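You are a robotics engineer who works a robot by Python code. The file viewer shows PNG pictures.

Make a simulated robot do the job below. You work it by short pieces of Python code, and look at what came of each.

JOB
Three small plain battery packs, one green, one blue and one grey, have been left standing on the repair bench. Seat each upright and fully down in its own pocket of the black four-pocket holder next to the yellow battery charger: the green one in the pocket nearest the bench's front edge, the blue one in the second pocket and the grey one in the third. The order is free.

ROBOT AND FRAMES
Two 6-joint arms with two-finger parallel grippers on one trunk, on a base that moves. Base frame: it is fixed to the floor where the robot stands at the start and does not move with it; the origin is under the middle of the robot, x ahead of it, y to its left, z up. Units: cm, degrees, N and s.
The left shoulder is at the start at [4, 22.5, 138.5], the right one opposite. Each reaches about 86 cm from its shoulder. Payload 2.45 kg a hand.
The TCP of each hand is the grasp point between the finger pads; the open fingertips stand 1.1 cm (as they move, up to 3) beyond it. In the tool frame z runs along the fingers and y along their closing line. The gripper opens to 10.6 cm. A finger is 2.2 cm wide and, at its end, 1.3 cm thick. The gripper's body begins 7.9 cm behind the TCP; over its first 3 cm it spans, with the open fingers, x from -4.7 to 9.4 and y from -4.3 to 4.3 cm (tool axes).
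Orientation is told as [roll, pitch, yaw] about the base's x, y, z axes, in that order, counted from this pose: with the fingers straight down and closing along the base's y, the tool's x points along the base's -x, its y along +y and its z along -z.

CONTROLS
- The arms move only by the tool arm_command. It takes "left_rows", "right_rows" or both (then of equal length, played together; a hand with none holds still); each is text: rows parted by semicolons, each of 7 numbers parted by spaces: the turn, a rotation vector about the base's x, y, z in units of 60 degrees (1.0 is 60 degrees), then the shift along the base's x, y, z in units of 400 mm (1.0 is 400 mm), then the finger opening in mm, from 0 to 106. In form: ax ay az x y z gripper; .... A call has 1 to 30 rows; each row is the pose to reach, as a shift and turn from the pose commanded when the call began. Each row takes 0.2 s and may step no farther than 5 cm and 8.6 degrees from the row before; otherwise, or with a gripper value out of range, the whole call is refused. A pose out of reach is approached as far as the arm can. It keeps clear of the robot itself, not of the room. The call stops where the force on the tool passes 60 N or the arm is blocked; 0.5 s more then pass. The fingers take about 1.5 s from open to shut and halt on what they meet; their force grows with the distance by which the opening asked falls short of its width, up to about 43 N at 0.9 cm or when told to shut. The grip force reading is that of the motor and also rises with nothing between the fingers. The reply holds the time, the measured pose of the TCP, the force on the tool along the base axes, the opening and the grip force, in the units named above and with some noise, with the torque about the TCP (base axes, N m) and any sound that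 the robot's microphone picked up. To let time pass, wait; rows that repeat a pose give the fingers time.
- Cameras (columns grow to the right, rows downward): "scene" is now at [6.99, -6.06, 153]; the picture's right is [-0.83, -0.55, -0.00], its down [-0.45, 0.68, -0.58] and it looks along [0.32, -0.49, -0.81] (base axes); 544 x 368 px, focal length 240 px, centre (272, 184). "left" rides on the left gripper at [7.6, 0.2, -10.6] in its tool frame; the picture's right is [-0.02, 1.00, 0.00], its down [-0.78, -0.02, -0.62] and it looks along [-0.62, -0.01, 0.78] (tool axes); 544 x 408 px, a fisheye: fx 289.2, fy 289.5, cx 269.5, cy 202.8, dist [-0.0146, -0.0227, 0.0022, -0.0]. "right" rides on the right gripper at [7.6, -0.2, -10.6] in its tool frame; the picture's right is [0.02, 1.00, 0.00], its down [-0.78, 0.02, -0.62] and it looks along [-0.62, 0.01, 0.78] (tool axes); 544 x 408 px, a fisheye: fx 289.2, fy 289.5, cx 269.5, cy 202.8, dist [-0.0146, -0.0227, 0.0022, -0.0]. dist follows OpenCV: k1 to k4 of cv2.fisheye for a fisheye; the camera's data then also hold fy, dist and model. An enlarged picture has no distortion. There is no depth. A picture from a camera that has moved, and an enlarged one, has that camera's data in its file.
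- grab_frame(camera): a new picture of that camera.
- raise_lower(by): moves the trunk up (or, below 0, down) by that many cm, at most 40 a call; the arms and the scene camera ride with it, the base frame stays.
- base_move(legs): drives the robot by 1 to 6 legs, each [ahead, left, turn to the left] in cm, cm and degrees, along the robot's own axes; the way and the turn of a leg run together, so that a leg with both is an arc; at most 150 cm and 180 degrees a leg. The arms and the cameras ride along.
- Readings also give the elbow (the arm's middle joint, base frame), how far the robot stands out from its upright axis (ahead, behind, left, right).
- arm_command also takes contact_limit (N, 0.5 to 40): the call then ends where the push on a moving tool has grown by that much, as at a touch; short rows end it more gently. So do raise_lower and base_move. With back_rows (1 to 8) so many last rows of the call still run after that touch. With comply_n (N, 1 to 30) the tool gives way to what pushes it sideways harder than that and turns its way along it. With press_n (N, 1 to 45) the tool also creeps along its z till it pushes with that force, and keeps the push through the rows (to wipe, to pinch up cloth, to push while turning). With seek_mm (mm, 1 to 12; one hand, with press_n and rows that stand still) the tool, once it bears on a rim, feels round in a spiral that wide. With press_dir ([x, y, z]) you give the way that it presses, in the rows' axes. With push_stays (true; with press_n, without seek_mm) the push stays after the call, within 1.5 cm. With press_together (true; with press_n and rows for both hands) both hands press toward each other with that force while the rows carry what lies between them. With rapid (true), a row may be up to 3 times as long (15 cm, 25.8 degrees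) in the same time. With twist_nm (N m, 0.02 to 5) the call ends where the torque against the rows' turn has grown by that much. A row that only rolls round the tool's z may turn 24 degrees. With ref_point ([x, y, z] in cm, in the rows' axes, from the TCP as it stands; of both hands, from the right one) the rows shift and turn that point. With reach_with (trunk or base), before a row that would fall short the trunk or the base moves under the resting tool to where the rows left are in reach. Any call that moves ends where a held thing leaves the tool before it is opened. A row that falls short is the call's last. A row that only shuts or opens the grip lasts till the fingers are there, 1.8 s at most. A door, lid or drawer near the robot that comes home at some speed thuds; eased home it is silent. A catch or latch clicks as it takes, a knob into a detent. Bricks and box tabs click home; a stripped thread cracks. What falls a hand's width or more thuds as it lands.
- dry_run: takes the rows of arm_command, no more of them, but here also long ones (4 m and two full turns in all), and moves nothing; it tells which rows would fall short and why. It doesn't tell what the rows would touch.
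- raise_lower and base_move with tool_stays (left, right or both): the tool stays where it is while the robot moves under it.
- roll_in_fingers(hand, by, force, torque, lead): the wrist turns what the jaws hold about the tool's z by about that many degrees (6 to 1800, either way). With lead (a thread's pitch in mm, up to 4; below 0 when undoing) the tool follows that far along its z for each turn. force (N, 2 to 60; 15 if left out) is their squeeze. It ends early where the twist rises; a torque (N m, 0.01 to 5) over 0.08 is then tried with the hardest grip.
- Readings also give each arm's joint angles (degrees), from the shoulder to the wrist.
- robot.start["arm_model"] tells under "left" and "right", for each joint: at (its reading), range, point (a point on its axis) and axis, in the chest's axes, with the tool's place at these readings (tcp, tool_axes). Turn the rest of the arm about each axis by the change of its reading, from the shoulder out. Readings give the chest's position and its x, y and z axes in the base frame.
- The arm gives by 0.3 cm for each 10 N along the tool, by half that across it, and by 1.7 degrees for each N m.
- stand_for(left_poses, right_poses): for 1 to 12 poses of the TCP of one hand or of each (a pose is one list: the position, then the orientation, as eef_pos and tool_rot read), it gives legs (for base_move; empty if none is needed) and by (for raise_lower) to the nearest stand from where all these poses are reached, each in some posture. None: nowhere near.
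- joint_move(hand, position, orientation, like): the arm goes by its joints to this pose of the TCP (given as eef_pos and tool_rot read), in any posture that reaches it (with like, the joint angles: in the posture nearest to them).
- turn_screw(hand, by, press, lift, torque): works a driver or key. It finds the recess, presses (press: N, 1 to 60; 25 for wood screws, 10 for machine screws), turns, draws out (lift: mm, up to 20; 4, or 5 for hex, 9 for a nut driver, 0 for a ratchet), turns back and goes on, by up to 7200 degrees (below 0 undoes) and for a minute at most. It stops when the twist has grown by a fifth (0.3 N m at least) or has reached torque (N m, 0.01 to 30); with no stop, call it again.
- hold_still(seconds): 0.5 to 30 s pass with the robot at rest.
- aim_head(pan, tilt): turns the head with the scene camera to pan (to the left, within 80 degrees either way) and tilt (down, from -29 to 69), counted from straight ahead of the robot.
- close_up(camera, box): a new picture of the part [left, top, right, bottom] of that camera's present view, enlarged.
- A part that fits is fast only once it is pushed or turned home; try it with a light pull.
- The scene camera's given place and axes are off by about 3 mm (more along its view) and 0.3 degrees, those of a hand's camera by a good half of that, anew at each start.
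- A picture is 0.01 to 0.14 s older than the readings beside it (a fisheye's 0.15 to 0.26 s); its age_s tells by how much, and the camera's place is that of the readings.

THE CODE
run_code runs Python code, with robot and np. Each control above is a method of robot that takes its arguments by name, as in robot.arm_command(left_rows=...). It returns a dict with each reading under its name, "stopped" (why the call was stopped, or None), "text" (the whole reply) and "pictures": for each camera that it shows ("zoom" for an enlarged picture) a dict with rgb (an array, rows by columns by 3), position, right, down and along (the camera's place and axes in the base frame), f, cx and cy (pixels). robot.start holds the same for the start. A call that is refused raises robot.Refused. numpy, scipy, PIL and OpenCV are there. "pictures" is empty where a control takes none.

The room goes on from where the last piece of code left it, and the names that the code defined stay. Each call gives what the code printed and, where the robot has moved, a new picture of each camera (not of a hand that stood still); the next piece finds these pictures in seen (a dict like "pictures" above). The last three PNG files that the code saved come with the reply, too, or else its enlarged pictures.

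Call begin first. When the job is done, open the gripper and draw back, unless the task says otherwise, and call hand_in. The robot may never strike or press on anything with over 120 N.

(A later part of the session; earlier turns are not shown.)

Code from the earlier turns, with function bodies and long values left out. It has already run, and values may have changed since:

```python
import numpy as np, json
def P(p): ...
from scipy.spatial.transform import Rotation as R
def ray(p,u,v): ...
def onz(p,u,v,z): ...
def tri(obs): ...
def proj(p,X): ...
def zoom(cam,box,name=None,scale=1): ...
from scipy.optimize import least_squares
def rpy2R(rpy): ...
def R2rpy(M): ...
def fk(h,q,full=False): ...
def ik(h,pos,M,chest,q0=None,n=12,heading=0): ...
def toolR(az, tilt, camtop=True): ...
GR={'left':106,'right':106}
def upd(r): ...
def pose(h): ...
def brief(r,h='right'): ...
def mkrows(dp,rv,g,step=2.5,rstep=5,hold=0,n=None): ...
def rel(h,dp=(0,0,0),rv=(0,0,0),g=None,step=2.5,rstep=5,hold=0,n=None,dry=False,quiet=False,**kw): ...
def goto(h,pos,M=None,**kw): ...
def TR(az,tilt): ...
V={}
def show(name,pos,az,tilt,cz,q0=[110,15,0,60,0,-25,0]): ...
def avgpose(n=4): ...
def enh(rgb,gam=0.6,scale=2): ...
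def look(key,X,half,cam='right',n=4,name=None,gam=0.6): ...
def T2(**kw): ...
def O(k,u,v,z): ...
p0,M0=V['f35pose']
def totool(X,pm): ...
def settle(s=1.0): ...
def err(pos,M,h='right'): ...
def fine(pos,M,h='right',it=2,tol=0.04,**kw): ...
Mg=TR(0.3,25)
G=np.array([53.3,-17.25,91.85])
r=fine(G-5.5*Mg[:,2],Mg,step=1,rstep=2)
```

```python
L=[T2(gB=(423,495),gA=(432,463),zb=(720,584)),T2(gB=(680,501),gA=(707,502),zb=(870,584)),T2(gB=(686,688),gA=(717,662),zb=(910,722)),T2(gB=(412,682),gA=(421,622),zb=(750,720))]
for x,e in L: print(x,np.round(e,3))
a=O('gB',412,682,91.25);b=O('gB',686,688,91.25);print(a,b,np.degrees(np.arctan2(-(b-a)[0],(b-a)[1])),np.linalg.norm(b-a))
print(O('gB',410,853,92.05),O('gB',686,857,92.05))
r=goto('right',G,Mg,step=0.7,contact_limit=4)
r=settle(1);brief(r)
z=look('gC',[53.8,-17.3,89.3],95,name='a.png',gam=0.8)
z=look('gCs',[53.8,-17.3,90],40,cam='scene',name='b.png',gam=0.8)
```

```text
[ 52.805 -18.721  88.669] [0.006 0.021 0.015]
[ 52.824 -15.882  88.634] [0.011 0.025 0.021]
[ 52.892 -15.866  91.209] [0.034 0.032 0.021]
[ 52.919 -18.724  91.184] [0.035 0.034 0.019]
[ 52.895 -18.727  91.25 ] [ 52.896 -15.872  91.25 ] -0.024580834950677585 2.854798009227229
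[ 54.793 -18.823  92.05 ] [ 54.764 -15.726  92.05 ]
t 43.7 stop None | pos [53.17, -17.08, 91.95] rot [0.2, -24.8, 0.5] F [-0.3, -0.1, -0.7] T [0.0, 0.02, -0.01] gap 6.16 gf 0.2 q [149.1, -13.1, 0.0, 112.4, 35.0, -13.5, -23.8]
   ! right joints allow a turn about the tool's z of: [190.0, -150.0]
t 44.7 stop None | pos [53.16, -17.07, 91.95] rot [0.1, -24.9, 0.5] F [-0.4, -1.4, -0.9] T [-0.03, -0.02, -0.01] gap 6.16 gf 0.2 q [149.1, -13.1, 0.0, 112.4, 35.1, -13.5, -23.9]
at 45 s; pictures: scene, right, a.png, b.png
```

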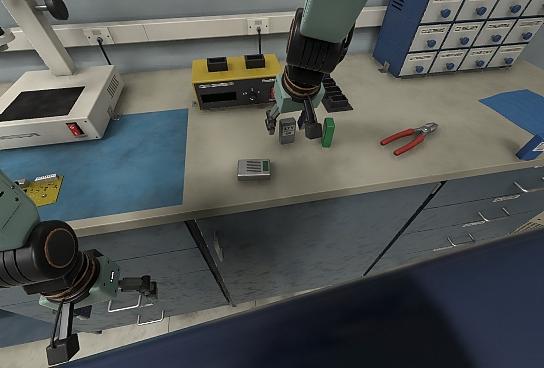

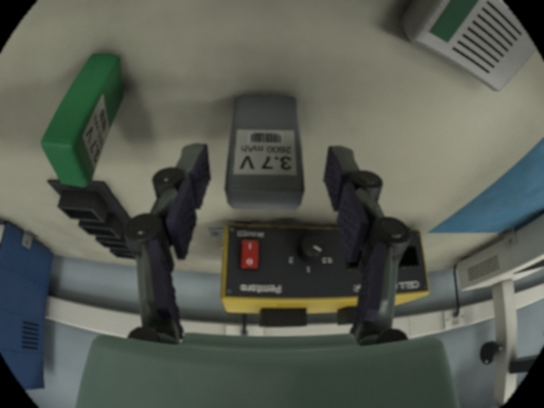

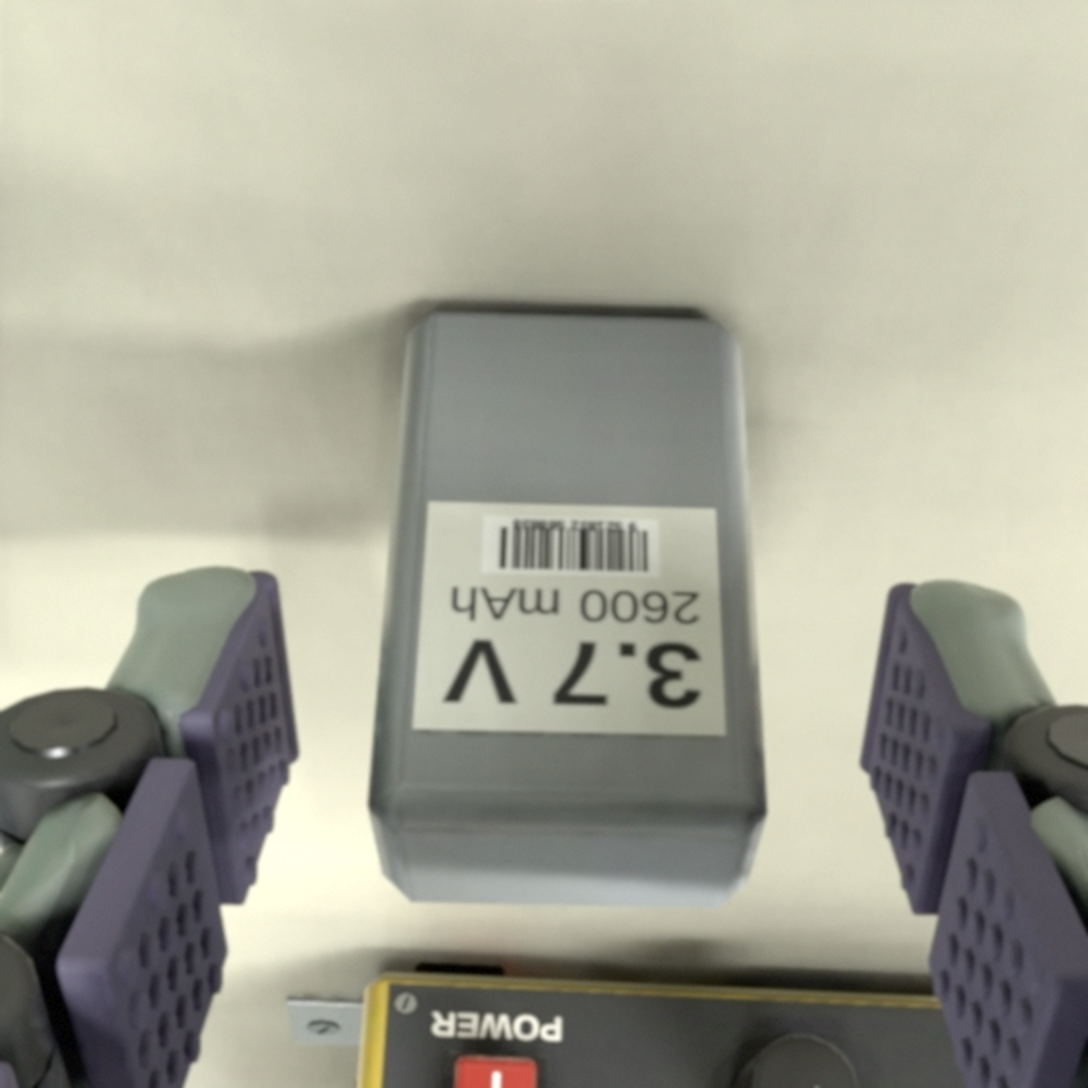

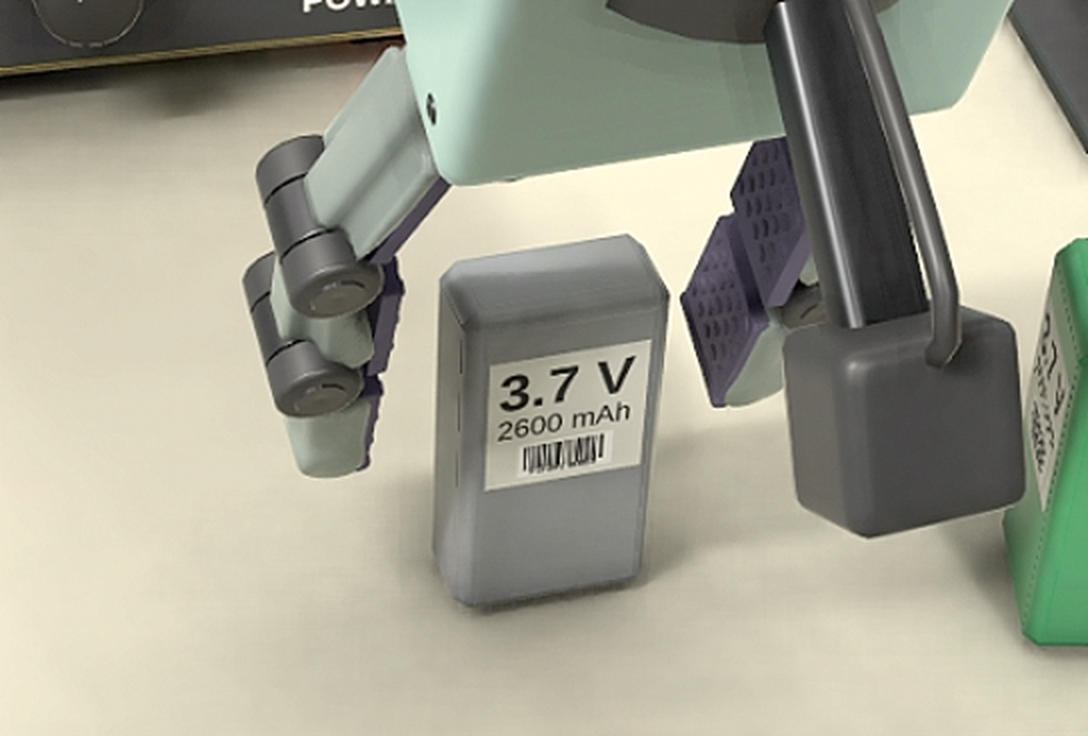

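```python
r=rel('right',dp=[0.08,-0.12,-0.05],g=44,hold=4)
def grip(gs,h='right'):
    rows='; '.join('0 0 0 0 0 0 %.1f'%g for g in gs); GR[h]=gs[-1]
    r=upd(robot.arm_command(**{h+'_rows':rows})); brief(r,h); return r
r=grip([40,36,32,28,28,28])
r=settle(0.8);brief(r)
GP=pose('right')
z=look('gD',[53.8,-17.3,89.3],95,name='a.png',gam=0.8)
```

```text
t 45.7 stop None | pos [53.54, -17.38, 91.84] rot [0.2, -24.9, 0.5] F [-0.5, 0.4, 0.6] T [0.0, -0.01, 0.01] gap 4.36 gf 0.0 q [148.8, -12.5, 0.0, 112.2, 33.7, -13.3, -23.1]
   ! right joints allow a turn about the tool's z of: [190.0, -150.0]
t 47.7 stop None | pos [53.52, -17.37, 91.84] rot [0.2, -24.8, 0.5] F [0.1, -0.4, 0.8] T [0.02, 0.03, 0.0] gap 3.63 gf 32.6 q [148.8, -12.5, 0.0, 112.2, 33.7, -13.3, -23.1]
   ! right joints allow a turn about the tool's z of: [190.0, -150.0]
t 48.5 stop None | pos [53.52, -17.37, 91.84] rot [0.2, -24.8, 0.5] F [0.2, 0.0, -0.2] T [0.0, -0.04, -0.02] gap 3.63 gf 32.5 q [148.8, -12.5, 0.0, 112.2, 33.7, -13.3, -23.0]
at 49 s; pictures: scene, right, a.png
```

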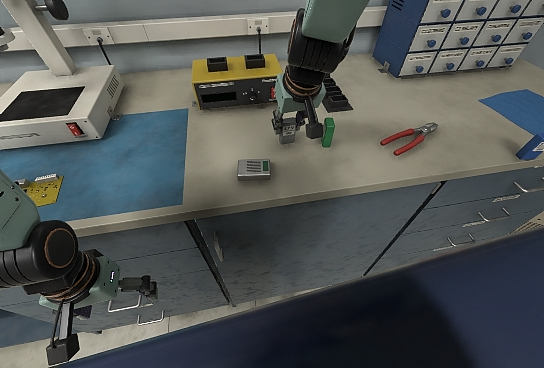

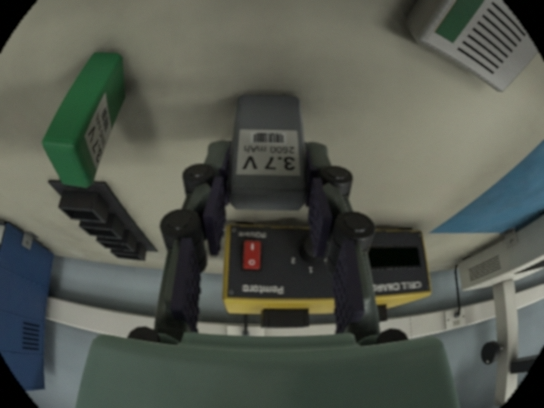

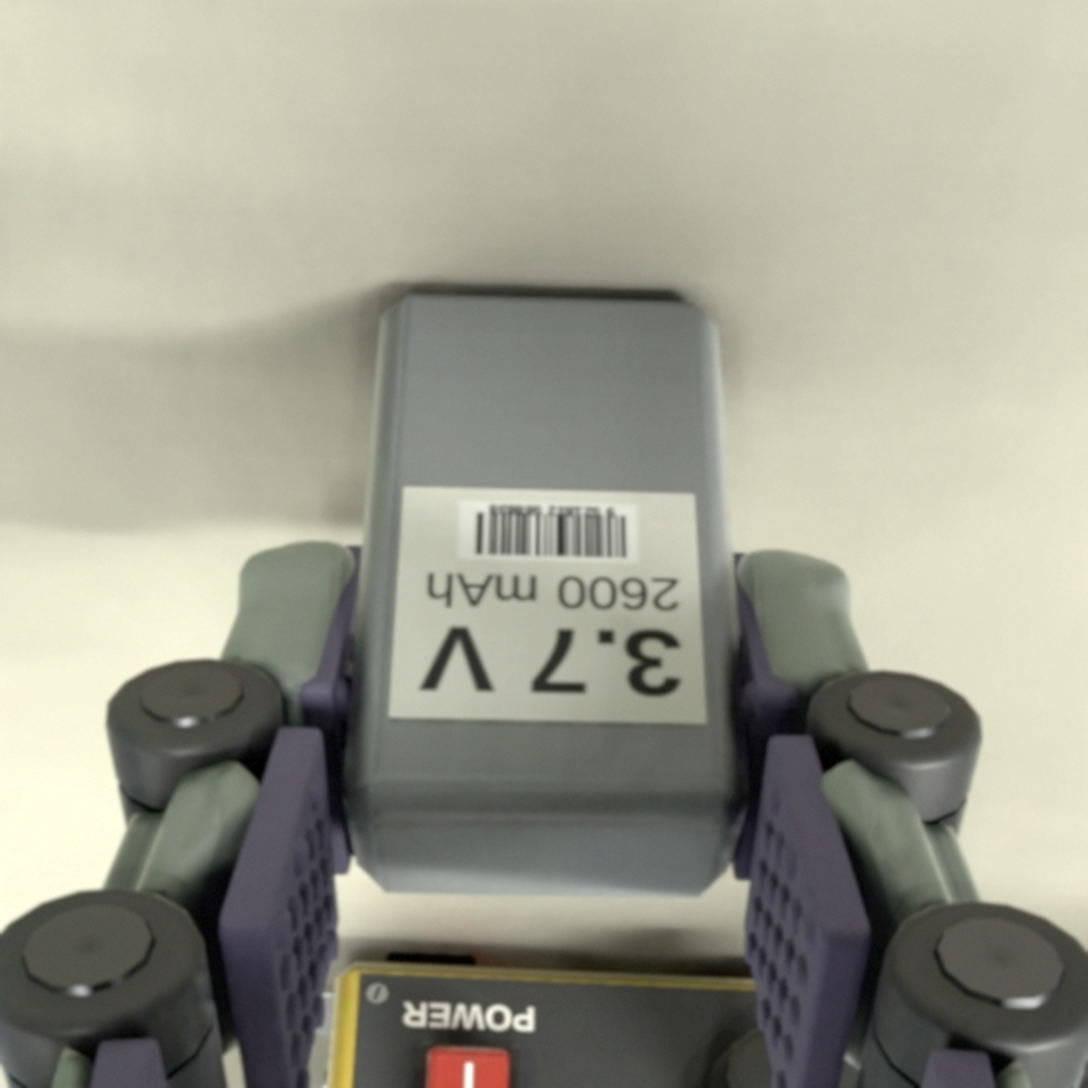

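```python
LAB={'gA':[(432,463),(707,502),(717,662),(421,622)],'gB':[(423,495),(680,501),(686,688),(412,682)],'gC':[(429,501),(717,508),(725,735),(413,728)],'gD':[(403,486),(695,493),(707,723),(388,718)]}
def labelpts(c,yaw,w=2.85,h=2.56):
    ey=np.array([-np.sin(np.radians(yaw)),np.cos(np.radians(yaw)),0]);ez=np.array([0,0,1.])
    return [c-ey*w/2-ez*h/2,c+ey*w/2-ez*h/2,c+ey*w/2+ez*h/2,c-ey*w/2+ez*h/2]
def fitlabel(k,uv,x0,w=2.85,h=2.56):
    f=lambda x: np.concatenate([proj(V[k],P_)-(np.array(q)/2-.25) for P_,q in zip(labelpts(x[:3],x[3],w,h),uv)])
    r=least_squares(f,x0); return r.x,np.abs(r.fun).max()
for k,uv in LAB.items(): print(k,fitlabel(k,uv,[52.9,-17.3,90,0]),V[k]['position'])
for i in range(6):
    r=settle(1.0);print(r['right_eef_pos'],r['right_tool_rot'],r['chest position'])
```

```text
gA (array([ 52.751, -17.294,  90.057,   0.196]), np.float64(1.3707843307927874)) [ 40.01 -19.41 109.33]
gB (array([ 52.682, -17.304,  90.124,  -0.009]), np.float64(1.3790550922012699)) [ 39.48 -17.35 103.02]
gC (array([ 52.673, -17.163,  90.278,   0.001]), np.float64(1.4594767260874448)) [ 41.79 -17.24  98.45]
gD (array([ 52.586, -17.318,  90.23 ,   0.343]), np.float64(1.5415542289416067)) [ 41.86 -17.55  98.3 ]
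[53.52, -17.37, 91.84] [0.2, -24.8, 0.5] [0.02, -0.09, 109.16]
[53.52, -17.37, 91.84] [0.2, -24.8, 0.5] [0.02, -0.09, 109.16]
[53.52, -17.37, 91.84] [0.2, -24.8, 0.5] [0.02, -0.09, 109.16]
[53.52, -17.37, 91.84] [0.2, -24.8, 0.5] [0.02, -0.09, 109.16]
[53.52, -17.37, 91.84] [0.2, -24.8, 0.5] [0.02, -0.09, 109.16]
[53.52, -17.37, 91.84] [0.2, -24.8, 0.5] [0.02, -0.09, 109.16]
at 55 s; pictures: scene
```

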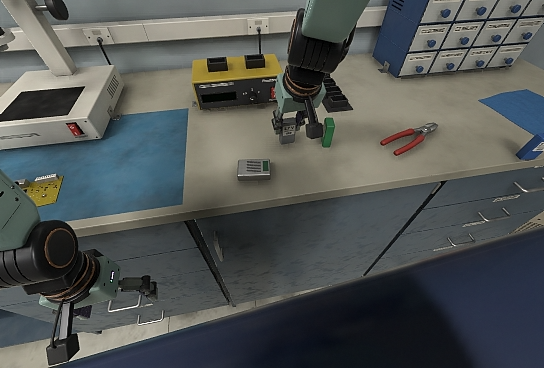

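```python
def adj(p,d):
    q=dict(p); Rm=R.from_rotvec(np.radians(d[3:6])).as_matrix()
    q['position']=np.array(p['position'])+d[:3]
    for k in ('right','down','along'): q[k]=Rm@np.array(p[k])
    return q
HN=['cx','cy','yaw','zp','zr','sp','w','d','t','sy','pl','pw','zs']
H0=np.array([72.7,-36.75,-4.3,86.1,88.25,5.0,3.97,2.4,0.4,3.2,10.7,3.8,86.25])
def hpt(H,name):
    cx,cy,yaw,zp,zr,sp,w,d,t,sy,pl,pw,zs=H
    ex=np.array([np.cos(np.radians(yaw)),np.sin(np.radians(yaw)),0]);ey=np.array([-ex[1],ex[0],0]);c=np.array([cx,cy,0])
    s=-1 if name[-1]=='L' else 1
    if name[0]=='s': return c+s*sy*ey+[0,0,zs]
    if name[0]=='P': return c+(-pl if name[1]=='F' else pl)*ex+s*pw*ey+[0,0,zp]
    k=int(name[0]); x=(k-2.5)*sp
    if name[1:]=='c': return c+x*ex+[0,0,zr]
    off={'fo':-d/2-t,'fi':-d/2,'bi':d/2,'bo':d/2+t,'fb':-d/2-t,'bb':d/2}[name[1:3]]
    return c+(x+off)*ex+s*w/2*ey+[0,0,zp if name[2]=='b' else zr]
OBS={'h1':{'sL':(337,631),'sR':(700,634),'3foL':(404,745),'3foR':(634,746),'3biL':(407,847),'3biR':(623,848),'PFL':(283,126),'PFR':(792,131),'PBL':(324,976),'PBR':(688,978),'1foL':(399,292),'1foR':(674,294),'1biL':(402,436),'1biR':(661,438),'2foL':(402,539),'2foR':(652,541),'2biL':(405,658),'2biR':(640,660)},
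'hA':{'sL':(378,590),'sR':(736,596),'3foL':(443,702),'3foR':(670,705),'3fiL':(444,717),'3fiR':(668,719),'3biL':(446,803),'3biR':(660,806),'3boL':(446,816),'3boR':(660,819),'PFL':(319,55),'PFR':(839,69),'PBL':(368,930),'PBR':(718,935),'1foL':(437,228),'1foR':(720,233),'1biL':(440,382),'1biR':(703,386),'1fbL':(442,154),'1fbR':(713,158),'2foL':(440,490),'2foR':(692,494),'2biL':(443,613),'2biR':(679,617),'1bbL':(445,307),'1bbR':(697,311)},
'hB':{'sL':(416,738),'sR':(706,745),'3foL':(470,827),'3foR':(651,830),'3fiL':(470,840),'3fiR':(650,843),'3biL':(473,916),'3biR':(641,919),'3boL':(473,926),'3boR':(640,930),'PFL':(335,143),'PFR':(836,160),'PBL':(422,1025),'PBR':(676,1031),'1foL':(449,314),'1foR':(719,320),'1biL':(456,501),'1biR':(693,508),'1fiL':(450,341),'1fiR':(716,349),'1fbL':(455,266),'1fbR':(711,273),'1bbL':(462,448),'1bbR':(688,454),'2foL':(461,619),'2foR':(679,625),'2biL':(465,744),'2biR':(662,749)},
'hC':{'sL':(287,132),'sR':(822,147),'3foL':(389,319),'3foR':(718,324),'3fiL':(391,346),'3fiR':(713,354),'3biL':(405,510),'3biR':(680,514),'3boL':(405,528),'3boR':(678,534),'PBL':(342,710),'PBR':(714,718),'3fbL':(395,215),'3fbR':(712,223),'3bbL':(411,413),'3bbR':(676,420),'2biL':(374,109),'2biR':(752,120),'4foL':(412,623),'4foR':(662,627),'4biL':(422,735),'4biR':(638,739)}}
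def ba(OBS):
    ks=list(OBS)
    def f(x):
        H=x[:13];out=[]
        for i,k in enumerate(ks):
            d=x[13+6*i:19+6*i];p=adj(V[k],d)
            for n,uv in OBS[k].items(): out+=list((proj(p,hpt(H,n))-(np.array(uv)/2-.25))/0.8)
            out+=list(d/np.array([.1,.1,.1,.15,.15,.15]))
        return np.array(out)
    r=least_squares(f,np.r_[H0,np.zeros(6*len(ks))],loss='soft_l1')
    print(dict(zip(HN,np.round(r.x[:13],3))),'rms',np.sqrt(np.mean(r.fun**2)))
    for i,k in enumerate(ks): print(k,r.x[13+6*i:19+6*i])
    return r.x[:13]
H=ba(OBS)
for k in '123': print(k,hpt(H,k+'c'))
LAB['g1']=[(543,697),(681,688),(758,738),(605,747)];LAB['zb']=[(720,584),(870,584),(910,722),(750,720)]
PK={'gA':{'tbL':(390,831),'tbR':(690,868),'bfL':(430,325),'bfR':(692,363)},'gB':{'tbL':(410,853),'tbR':(686,857),'bfL':(424,335),'bfR':(678,340)},'gC':{'tbL':(412,901),'tbR':(722,906),'bfL':(434,312),'bfR':(712,320)},'gD':{'tbL':(388,890),'tbR':(700,895),'bfL':(408,295),'bfR':(692,302)},'g1':{'tbL':(580,858),'tbR':(730,849)}}
def ppt(x,n):
    c=x[:3];yaw=x[3];ex=np.array([np.cos(np.radians(yaw)),np.sin(np.radians(yaw)),0]);ey=np.array([-ex[1],ex[0],0]);s=-1 if n[-1]=='L' else 1
    if n[:2]=='tb': return c+x[6]*ex+s*x[7]*ey+[0,0,x[8]]
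    return c+0.02*ex+s*x[7]*ey+[0,0,x[9]]
ks=list(LAB)
def f(x):
    out=[]
    for i,k in enumerate(ks):
        d=x[10+6*i:16+6*i];p=adj(V[k],d)
        for P_,q in zip(labelpts(x[:3],x[3],x[4],x[5]),LAB[k]): out+=list((proj(p,P_)-(np.array(q)/2-.25))/0.7)
        for n,q in PK.get(k,{}).items(): out+=list((proj(p,ppt(x,n))-(np.array(q)/2-.25))/1.5)
        out+=list(d/np.array([.1,.1,.1,.15,.15,.15]))
    return np.array(out)
rr=least_squares(f,np.r_[52.8,-17.3,90,0,2.85,2.56,1.9,1.55,2.1,-4,np.zeros(6*len(ks))],loss='soft_l1')
XP=rr.x[:10];print(XP,np.sqrt(np.mean(rr.fun**2)))
for i,k in enumerate(ks): print(k,rr.x[10+6*i:16+6*i])
gDadj=adj(V['gD'],rr.x[10+6*ks.index('gD'):16+6*ks.index('gD')])
r=rel('right',dp=[0,0,4.5],step=0.9)
```

```text
{'cx': np.float64(72.615), 'cy': np.float64(-36.633), 'yaw': np.float64(-4.528), 'zp': np.float64(86.387), 'zr': np.float64(88.337), 'sp': np.float64(4.98), 'w': np.float64(3.976), 'd': np.float64(2.438), 't': np.float64(0.344), 'sy': np.float64(3.2), 'pl': np.float64(10.525), 'pw': np.float64(3.734), 'zs': np.float64(86.51)} rms 0.839195054680899
h1 [ 0.107  0.043 -0.004  0.17  -0.072  0.091]
hA [-0.069  0.019  0.017  0.071 -0.058 -0.027]
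hB [-0.039 -0.01   0.074  0.081 -0.102  0.004]
hC [ 0.021 -0.055 -0.103  0.176 -0.012 -0.012]
1 [ 65.168 -36.043  88.337]
2 [ 70.132 -36.436  88.337]
3 [ 75.097 -36.829  88.337]
[ 52.585 -17.312  90.225   0.152   2.798   2.602   1.849   1.492   2.097
  -3.89 ] 0.7604918713972488
gA [-0.043 -0.011 -0.023  0.065 -0.01  -0.026]
gB [-0.012 -0.018  0.013  0.059 -0.018 -0.006]
gC [-0.    -0.141 -0.101 -0.004  0.054 -0.024]
gD [ 0.052  0.    -0.04   0.085  0.006 -0.027]
g1 [ 0.01   0.093  0.062  0.08  -0.048  0.072]
zb [-0.004  0.046  0.085  0.033 -0.091  0.067]
t 55.9 stop None | pos [53.45, -17.24, 96.25] rot [0.1, -24.8, 0.6] F [-0.6, 0.6, -0.4] T [0.02, 0.0, 0.02] gap 3.63 gf 32.3 q [154.5, -12.5, 0.0, 111.2, 25.5, -19.6, -15.0]
   ! right joints allow a turn about the tool's z of: [180.0, -150.0]
at 56 s; pictures: scene, right
```

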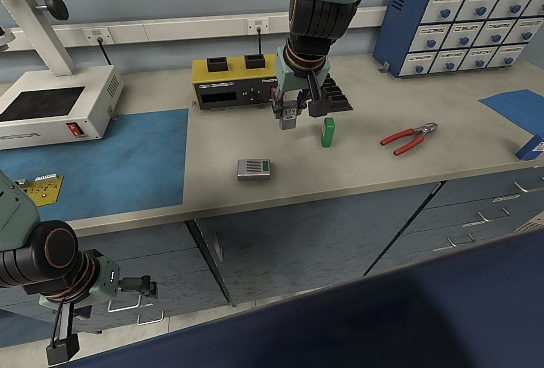

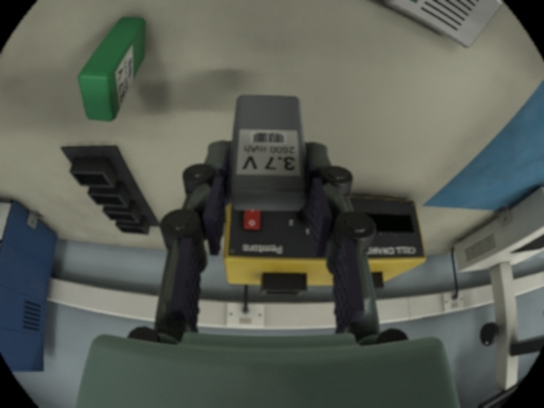

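```python
def camR(p): return np.array([p['right'],p['down'],p['along']]).T
def Rz(a): return R.from_euler('z',a,degrees=True).as_matrix()
PW,PD,PH=3.6,2.12,6.28
bc=XP[:3]+Rz(XP[3])@np.array([PD/2,0,0]);bc[2]=86.05
INH=(camR(gDadj).T@(bc-gDadj['position']), camR(gDadj).T@Rz(XP[3]))
def packpose(p): return np.array(p['position'])+camR(p)@INH[0], camR(p)@INH[1]
def packnow():
    p=robot.grab_frame(camera='right')['pictures']['right']; b,Rp=packpose(p); return b,R.from_matrix(Rp).as_euler('xyz',degrees=True)
print(packnow())
r=rel('right',dp=[1.5,0,3.5],step=1)
r=rel('right',dp=[6,-14,0],rv=[0,0,-4.7],step=1)
print(packnow())
b,e=packnow(); tgt=hpt(H,'3c')+[0,0,2.5]
d=rel('right',dp=tgt-b,dry=True)
if 'short' not in d['text']:
    r=rel('right',dp=tgt-b,step=0.8,hold=2); settle(1); print(packnow())
```

```text
(array([ 53.493, -17.202,  90.551]), array([-0.157, -0.056,  0.257]))
t 57.2 stop None | pos [54.96, -17.17, 99.85] rot [0.2, -24.8, 0.5] F [-0.4, -0.2, -0.8] T [0.0, 0.04, 0.03] gap 3.63 gf 31.7 q [156.0, -11.1, 0.0, 105.7, 17.7, -26.0, -8.1]
   ! right joints allow a turn about the tool's z of: [180.0, -160.0]
t 60.9 stop None | pos [60.81, -31.2, 99.74] rot [0.0, -24.6, -4.4] F [0.0, 1.2, -0.1] T [-0.01, 0.0, 0.03] gap 3.63 gf 31.9 q [146.9, 13.0, 0.0, 89.9, -16.3, -32.4, 6.8]
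   ! right joints allow a turn about the tool's z of: [160.0, -180.0]
(array([ 61.093, -31.37 ,  93.969]), array([-0.204,  0.199, -4.833]))
every row is in reach
t 65.8 stop None | pos [74.87, -36.65, 96.94] rot [0.0, -25.1, -4.4] F [0.6, 0.8, -0.5] T [0.02, 0.01, 0.02] gap 3.63 gf 31.7 q [110.9, 12.6, 0.0, 28.2, -1.1, -57.4, -8.0]
   ! right joints allow a turn about the tool's z of: [180.0, -160.0]
(array([ 75.107, -36.699,  91.03 ]), array([-0.24 , -0.244, -4.802]))
at 67 s; pictures: scene, right
```

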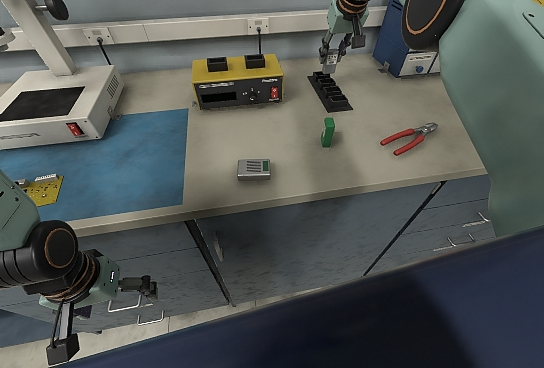

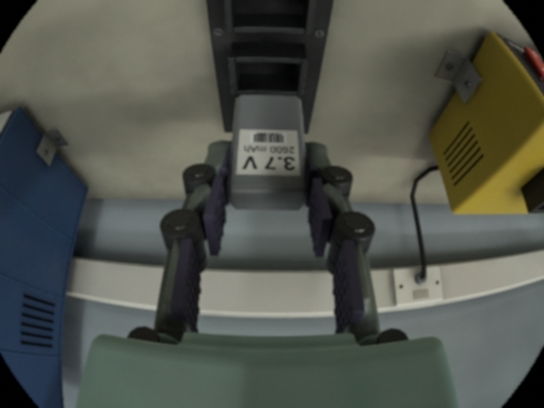

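```python
from PIL import ImageDraw
def overlay(k,pk,p=None,name='b.png',gam=0.6):
    p=p or V[k]; im=enh(V[k]['rgb'],gam); d=ImageDraw.Draw(im)
    def pp(X): return tuple((proj(p,X)+.25)*2)
    for n in [pk+a+b for a in ('fo','fi','bi','fb') for b in 'LR']+['sL','sR']:
        u,v=pp(hpt(H,n)); d.ellipse([u-3,v-3,u+3,v+3],outline=(255,0,0))
    b,Rp=packpose(p)
    for s in (-1,1):
        u,v=pp(b+Rp@np.array([-PD/2+.02,s*1.492,0.285])); d.ellipse([u-3,v-3,u+3,v+3],outline=(0,255,0))
    im.save(name)
r=rel('right',dp=[0,0,-1.6],step=0.4,contact_limit=3);settle(1)
z=look('i1',hpt(H,'3c')+[-1,0,0],70)
overlay('i1','3',name='a.png');print(packpose(z)[0],hpt(H,'3c'))
```

```text
t 68.1 stop None | pos [74.83, -36.8, 95.18] rot [0.0, -25.1, -4.4] F [0.4, 0.2, -0.3] T [-0.01, 0.01, 0.02] gap 3.63 gf 32.2 q [110.0, 12.7, 0.0, 29.2, -0.9, -55.5, -8.2]
   ! right joints allow a turn about the tool's z of: [180.0, -160.0]
[ 75.226 -36.899  89.528] [ 75.097 -36.829  88.337]
at 69 s; pictures: scene, right, a.png
```

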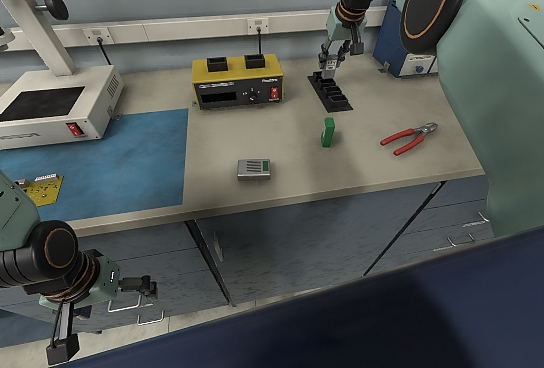

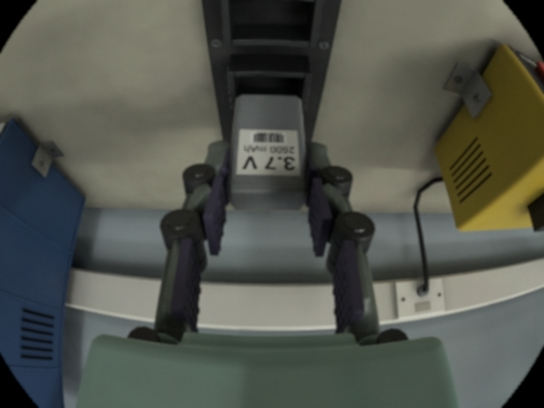

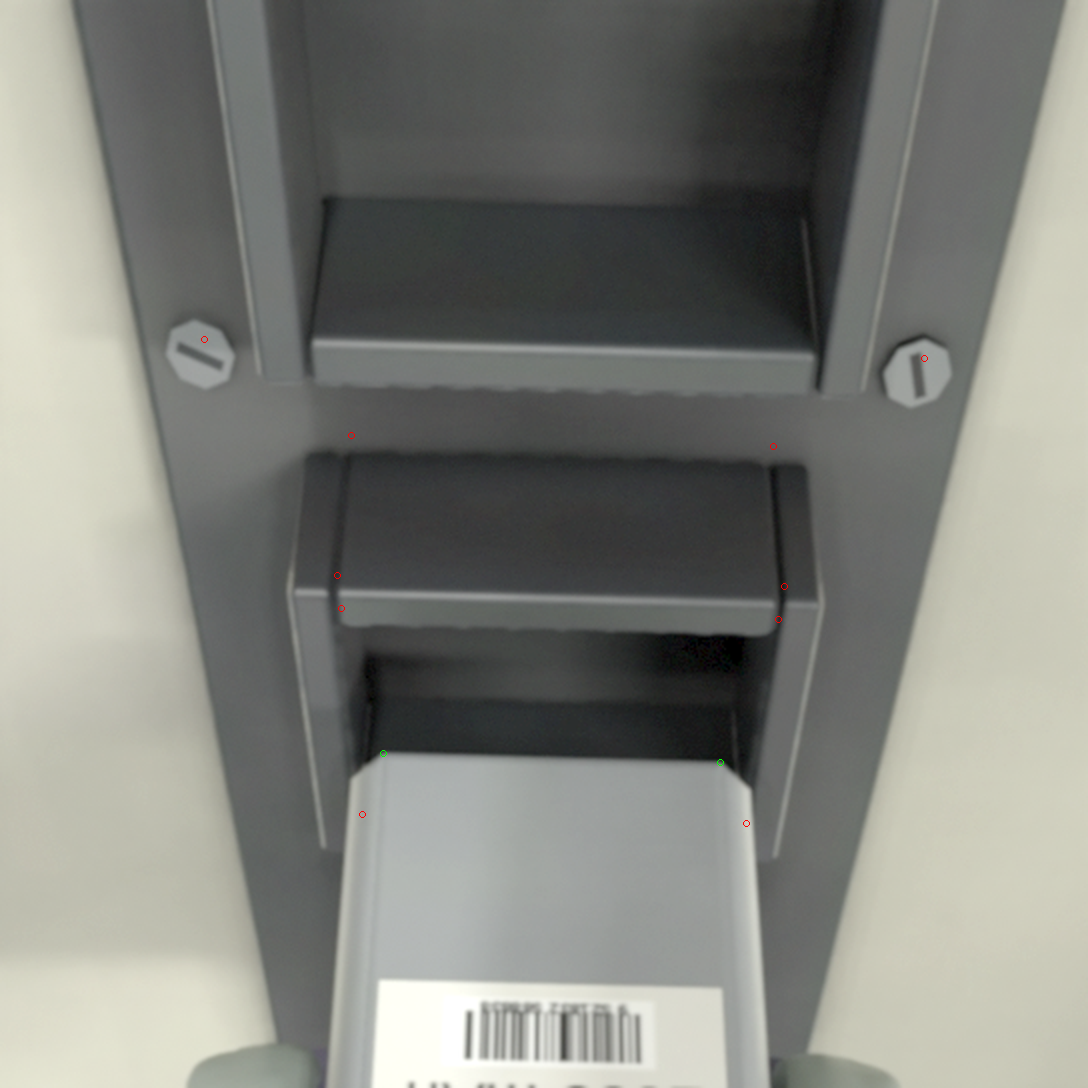

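```python
def locate(k,obs,pk,sig=.12):
    def f(d):
        p=adj(V[k],d);out=[]
        for n,uv in obs.items(): out+=list((proj(p,hpt(H,n))-(np.array(uv)/2-.25))/1.0)
        return np.r_[out,d/np.array([sig,sig,sig,.15,.15,.15])]
    r=least_squares(f,np.zeros(6),loss='soft_l1'); p=adj(V[k],r.x)
    b,Rp=packpose(p)
    print('cam corr',r.x,'rms',np.sqrt(np.mean(r.fun**2)))
    off=b-hpt(H,pk+'c'); e=R.from_matrix(Rp@Rz(-H[2])).as_rotvec(degrees=True)
    print('pack bottom minus rim centre',off,'rot err',e)
    return p,off,e
p,off,e=locate('i1',{'sL':(201,354),'sR':(917,373),'3foL':(333,592),'3foR':(782,602),'3fiL':(336,624),'3fiR':(777,636),'3fbL':(347,452),'3fbR':(772,463),'2biL':(310,341),'2biR':(819,354),'2boL':(310,383),'2boR':(818,395),'2bbL':(326,197),'2bbR':(805,210)},'3')
```

```text
cam corr [-0.062  0.023 -0.101  0.041  0.061  0.012] rms 0.8365569550605021
pack bottom minus rim centre [ 0.054 -0.036  1.077] rot err [-0.189 -0.204 -0.342]
at 69 s; pictures: none, as the robot has not moved
```

```python
r=rel('right',dp=[-off[0],-off[1],-0.5],rv=[0.1,0.15,0.3],step=0.3,contact_limit=3)
r=rel('right',dp=[0,0,-1.3],step=0.15,contact_limit=3);r=settle(0.8);brief(r)
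z=look('i2',hpt(H,'3c')+[-1,0,0],70)
overlay('i2','3',name='a.png');print(packpose(z)[0],hpt(H,'3c'))
```

```text
t 70.0 stop None | pos [74.81, -36.62, 94.57] rot [0.0, -24.6, -3.9] F [0.2, -0.4, -1.7] T [-0.01, -0.02, -0.02] gap 3.63 gf 32.3 q [109.1, 12.7, 0.0, 28.7, -0.4, -55.8, -8.9]
   ! right joints allow a turn about the tool's z of: [180.0, -160.0]
t 72.3 stop None | pos [74.81, -36.6, 93.21] rot [0.0, -24.6, -3.8] F [0.1, 0.0, 0.0] T [0.03, -0.02, 0.0] gap 3.63 gf 32.0 q [108.6, 12.7, 0.0, 30.1, -0.3, -53.8, -9.0]
   ! right joints allow a turn about the tool's z of: [180.0, -160.0]
t 73.1 stop None | pos [74.81, -36.62, 93.19] rot [0.1, -24.6, -3.8] F [-0.1, -0.1, -0.7] T [-0.01, 0.02, -0.01] gap 3.63 gf 33.1 q [108.6, 12.8, 0.0, 30.0, -0.3, -53.9, -9.0]
[ 74.949 -36.766  87.486] [ 75.097 -36.829  88.337]
at 73 s; pictures: scene, right, a.png
```

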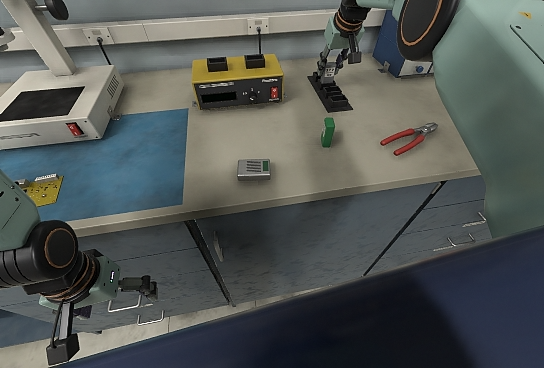

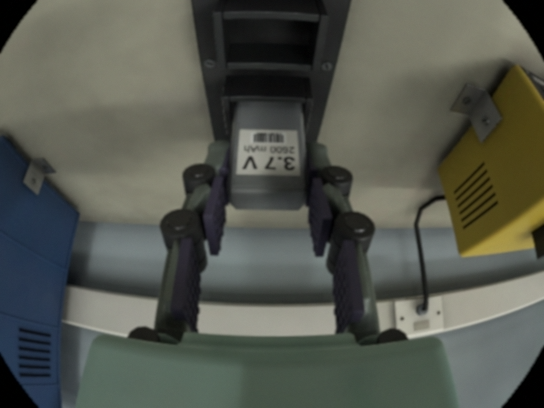

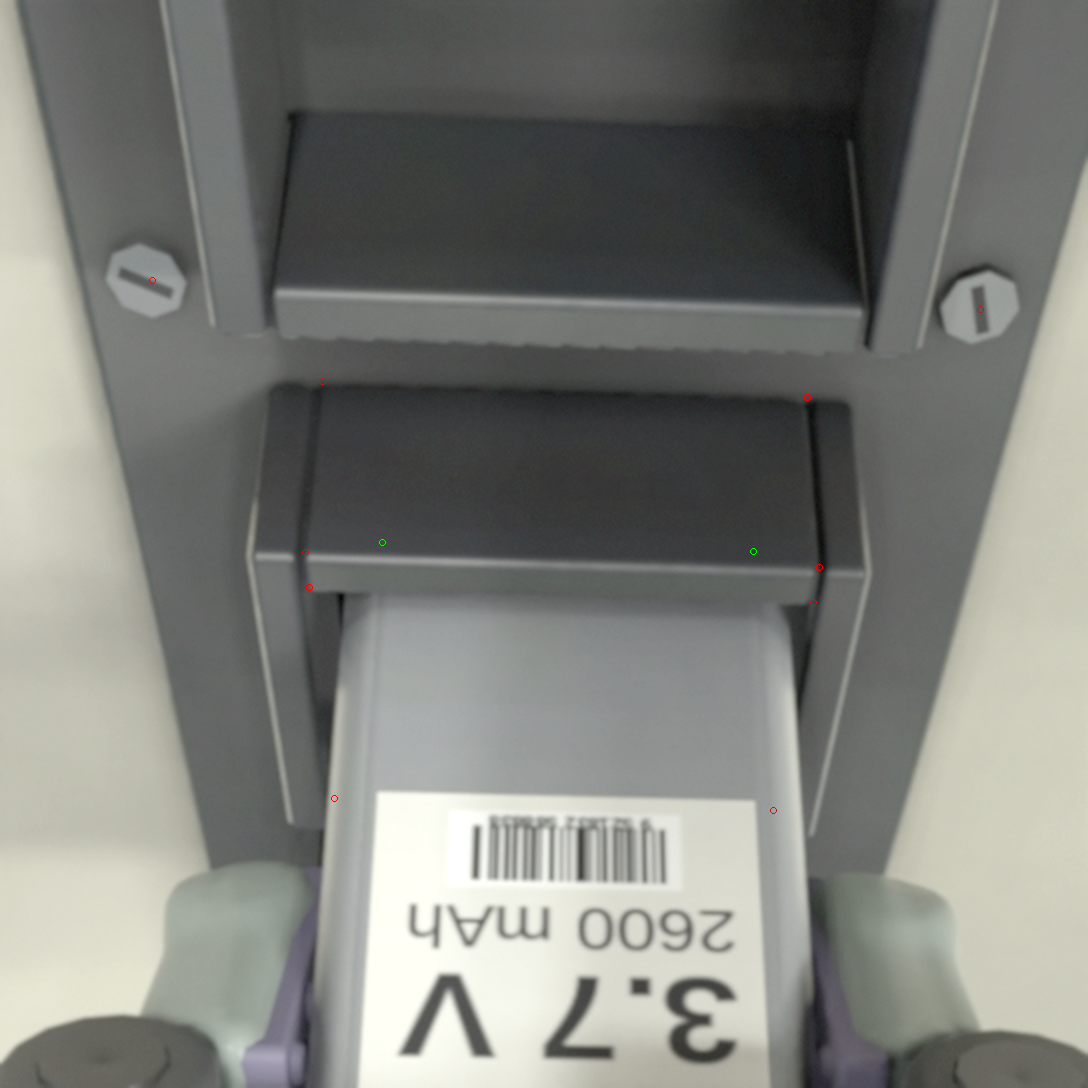

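```python
r=rel('right',dp=[0.03,-0.03,-1.6],step=0.12,contact_limit=4);r=settle(0.8);brief(r)
z=look('i3',hpt(H,'3c')+[-1,0,0],70)
overlay('i3','3',name='a.png');print(packpose(z)[0],hpt(H,'3c'))
```

```text
t 76.4 stop stopped in row 14 (right hand): the force on the tool changed by as much as was asked; the commanded pose now lies on the row's line, as far along as the tool got | pos [74.81, -36.73, 92.35] rot [0.1, -24.6, -3.8] F [0.8, 0.2, 0.6] T [0.02, -0.01, -0.01] gap 3.63 gf 32.1 q [107.8, 12.9, 0.0, 30.3, 0.0, -52.8, -9.2]
   ! right joints allow a turn about the tool's z of: [180.0, -160.0]
   ! stopped in row 14 (right hand): the force on the tool changed by as much as was asked; the commanded pose now lies on the row's line, as far along as the tool got
t 77.2 stop None | pos [74.81, -36.73, 92.35] rot [0.1, -24.6, -3.8] F [-0.3, -1.1, 0.7] T [0.04, 0.0, -0.01] gap 3.63 gf 32.7 q [107.8, 12.9, 0.0, 30.3, 0.0, -52.9, -9.2]
[ 74.904 -36.625  86.533] [ 75.097 -36.829  88.337]
at 77 s; pictures: scene, right, a.png
```

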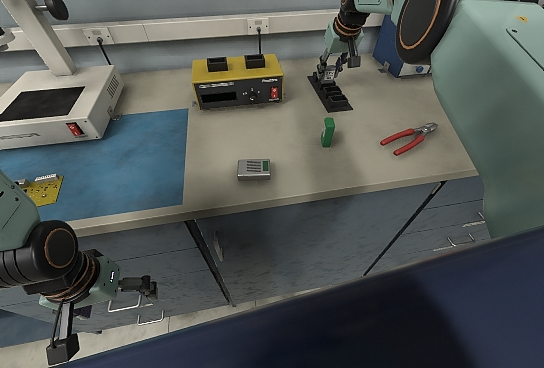

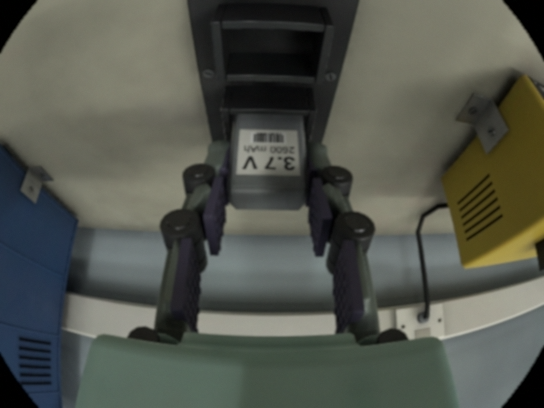

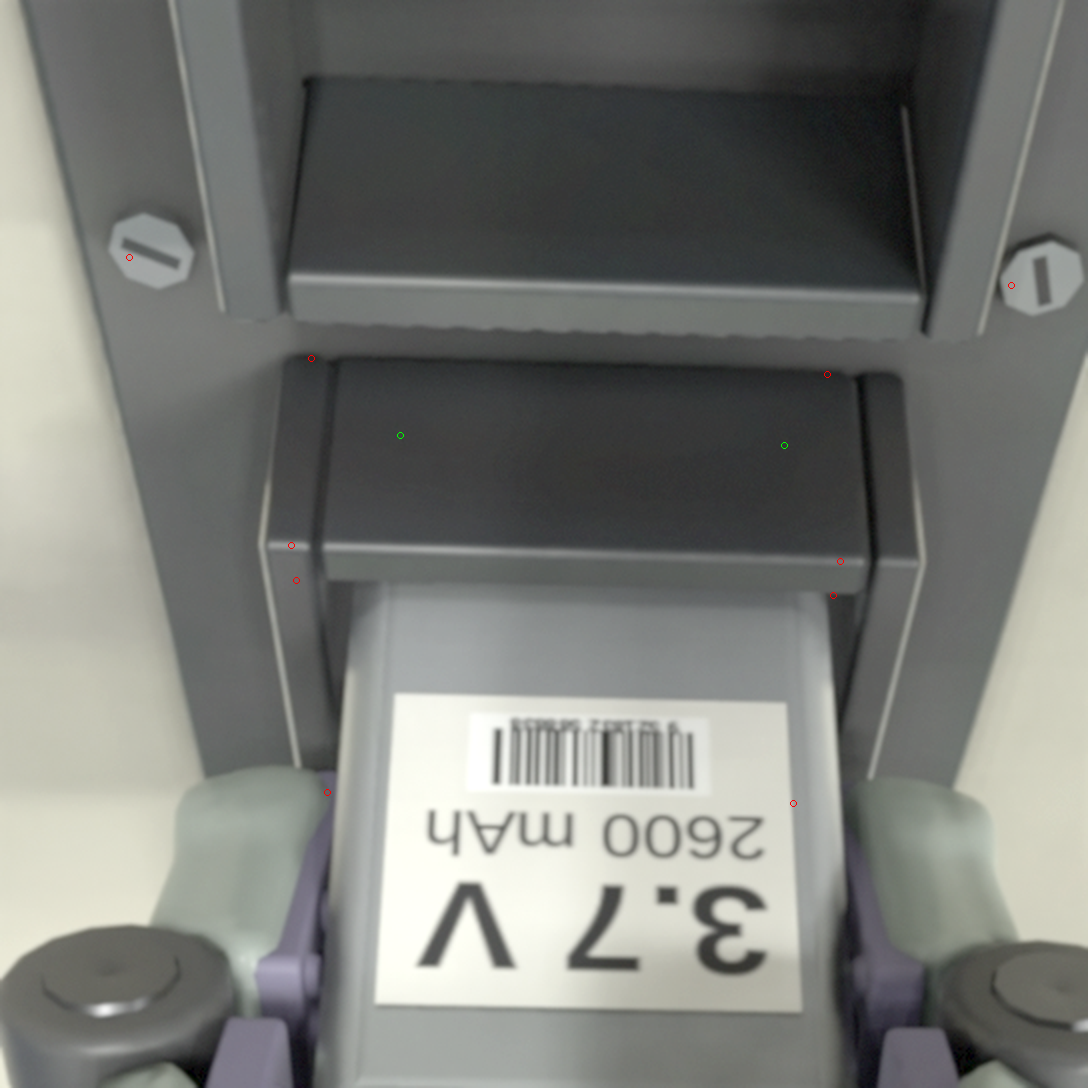

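```python
p,off,e=locate('i3',{'sL':(151,251),'sR':(1042,278),'3foL':(316,544),'3foR':(872,559),'3fiL':(320,580),'3fiR':(868,594),'3fbL':(336,358),'3fbR':(858,374),'2biL':(286,275),'2biR':(926,295),'2boL':(286,319),'2boR':(924,337),'2bbL':(307,76),'2bbR':(905,98)},'3')
r=rel('right',dp=[0,0,-0.3],n=3,contact_limit=10);r=settle(1.0);brief(r)
```

```text
cam corr [ 0.107 -0.214 -0.084  0.036  0.057 -0.016] rms 1.177684988713956
pack bottom minus rim centre [-0.099 -0.006 -1.899] rot err [-0.106  0.396  0.148]
t 78.2 stop None | pos [74.72, -36.65, 92.37] rot [0.0, -25.0, -3.8] F [0.8, -0.3, 6.7] T [0.01, -0.04, 0.01] gap 3.63 gf 32.5 q [108.3, 12.8, 0.0, 31.5, -0.1, -51.7, -9.1]
   ! right joints allow a turn about the tool's z of: [180.0, -160.0]
t 79.2 stop None | pos [74.71, -36.64, 92.37] rot [0.1, -25.0, -3.8] F [1.3, -1.9, 4.6] T [-0.01, -0.01, -0.04] gap 3.63 gf 32.5 q [108.4, 12.8, 0.0, 31.6, -0.1, -51.7, -9.1]
at 79 s; pictures: scene
```

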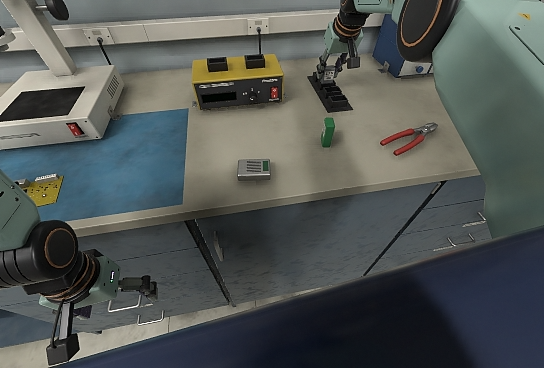

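```python
r=rel('right',dp=[0,0,0.2],n=2)
r=grip([33,37,42,50,60,60])
Mn=pose('right')[1]
r=rel('right',dp=-6.5*Mn[:,2],step=0.8)
r=rel('right',dp=[-6,0.5,1],step=1.5)
z=look('d3',hpt(H,'3c')+[0,0,1.5],70,name='a.png')
```

```text
t 79.6 stop None | pos [74.73, -36.64, 92.38] rot [0.1, -24.8, -3.9] F [-1.2, 0.8, 4.0] T [0.02, -0.03, 0.01] gap 3.63 gf 32.2 q [108.0, 12.8, 0.0, 30.8, 0.0, -52.3, -9.1]
   ! right joints allow a turn about the tool's z of: [180.0, -160.0]
t 81.8 stop None | pos [74.78, -36.58, 92.09] rot [0.1, -24.8, -3.9] F [0.4, 0.8, -0.2] T [0.02, 0.01, -0.01] gap 6.03 gf 0.0 q [108.6, 12.8, 0.0, 32.2, -0.2, -51.4, -9.1]
   ! right joints allow a turn about the tool's z of: [180.0, -160.0]
t 84.1 stop None | pos [72.11, -36.68, 97.97] rot [0.1, -24.8, -3.9] F [1.0, 0.9, 0.4] T [0.0, 0.02, -0.02] gap 6.03 gf 0.1 q [121.6, 13.9, 0.0, 46.3, -4.1, -50.0, -7.6]
   ! right joints allow a turn about the tool's z of: [180.0, -160.0]
t 85.7 stop None | pos [66.13, -35.94, 99.15] rot [0.1, -24.8, -3.9] F [0.3, 0.2, -0.5] T [0.02, 0.01, 0.01] gap 6.03 gf 0.1 q [136.7, 16.6, 0.0, 71.9, -12.1, -39.4, -2.5]
   ! right joints allow a turn about the tool's z of: [170.0, -170.0]
at 86 s; pictures: scene, right, a.png
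```

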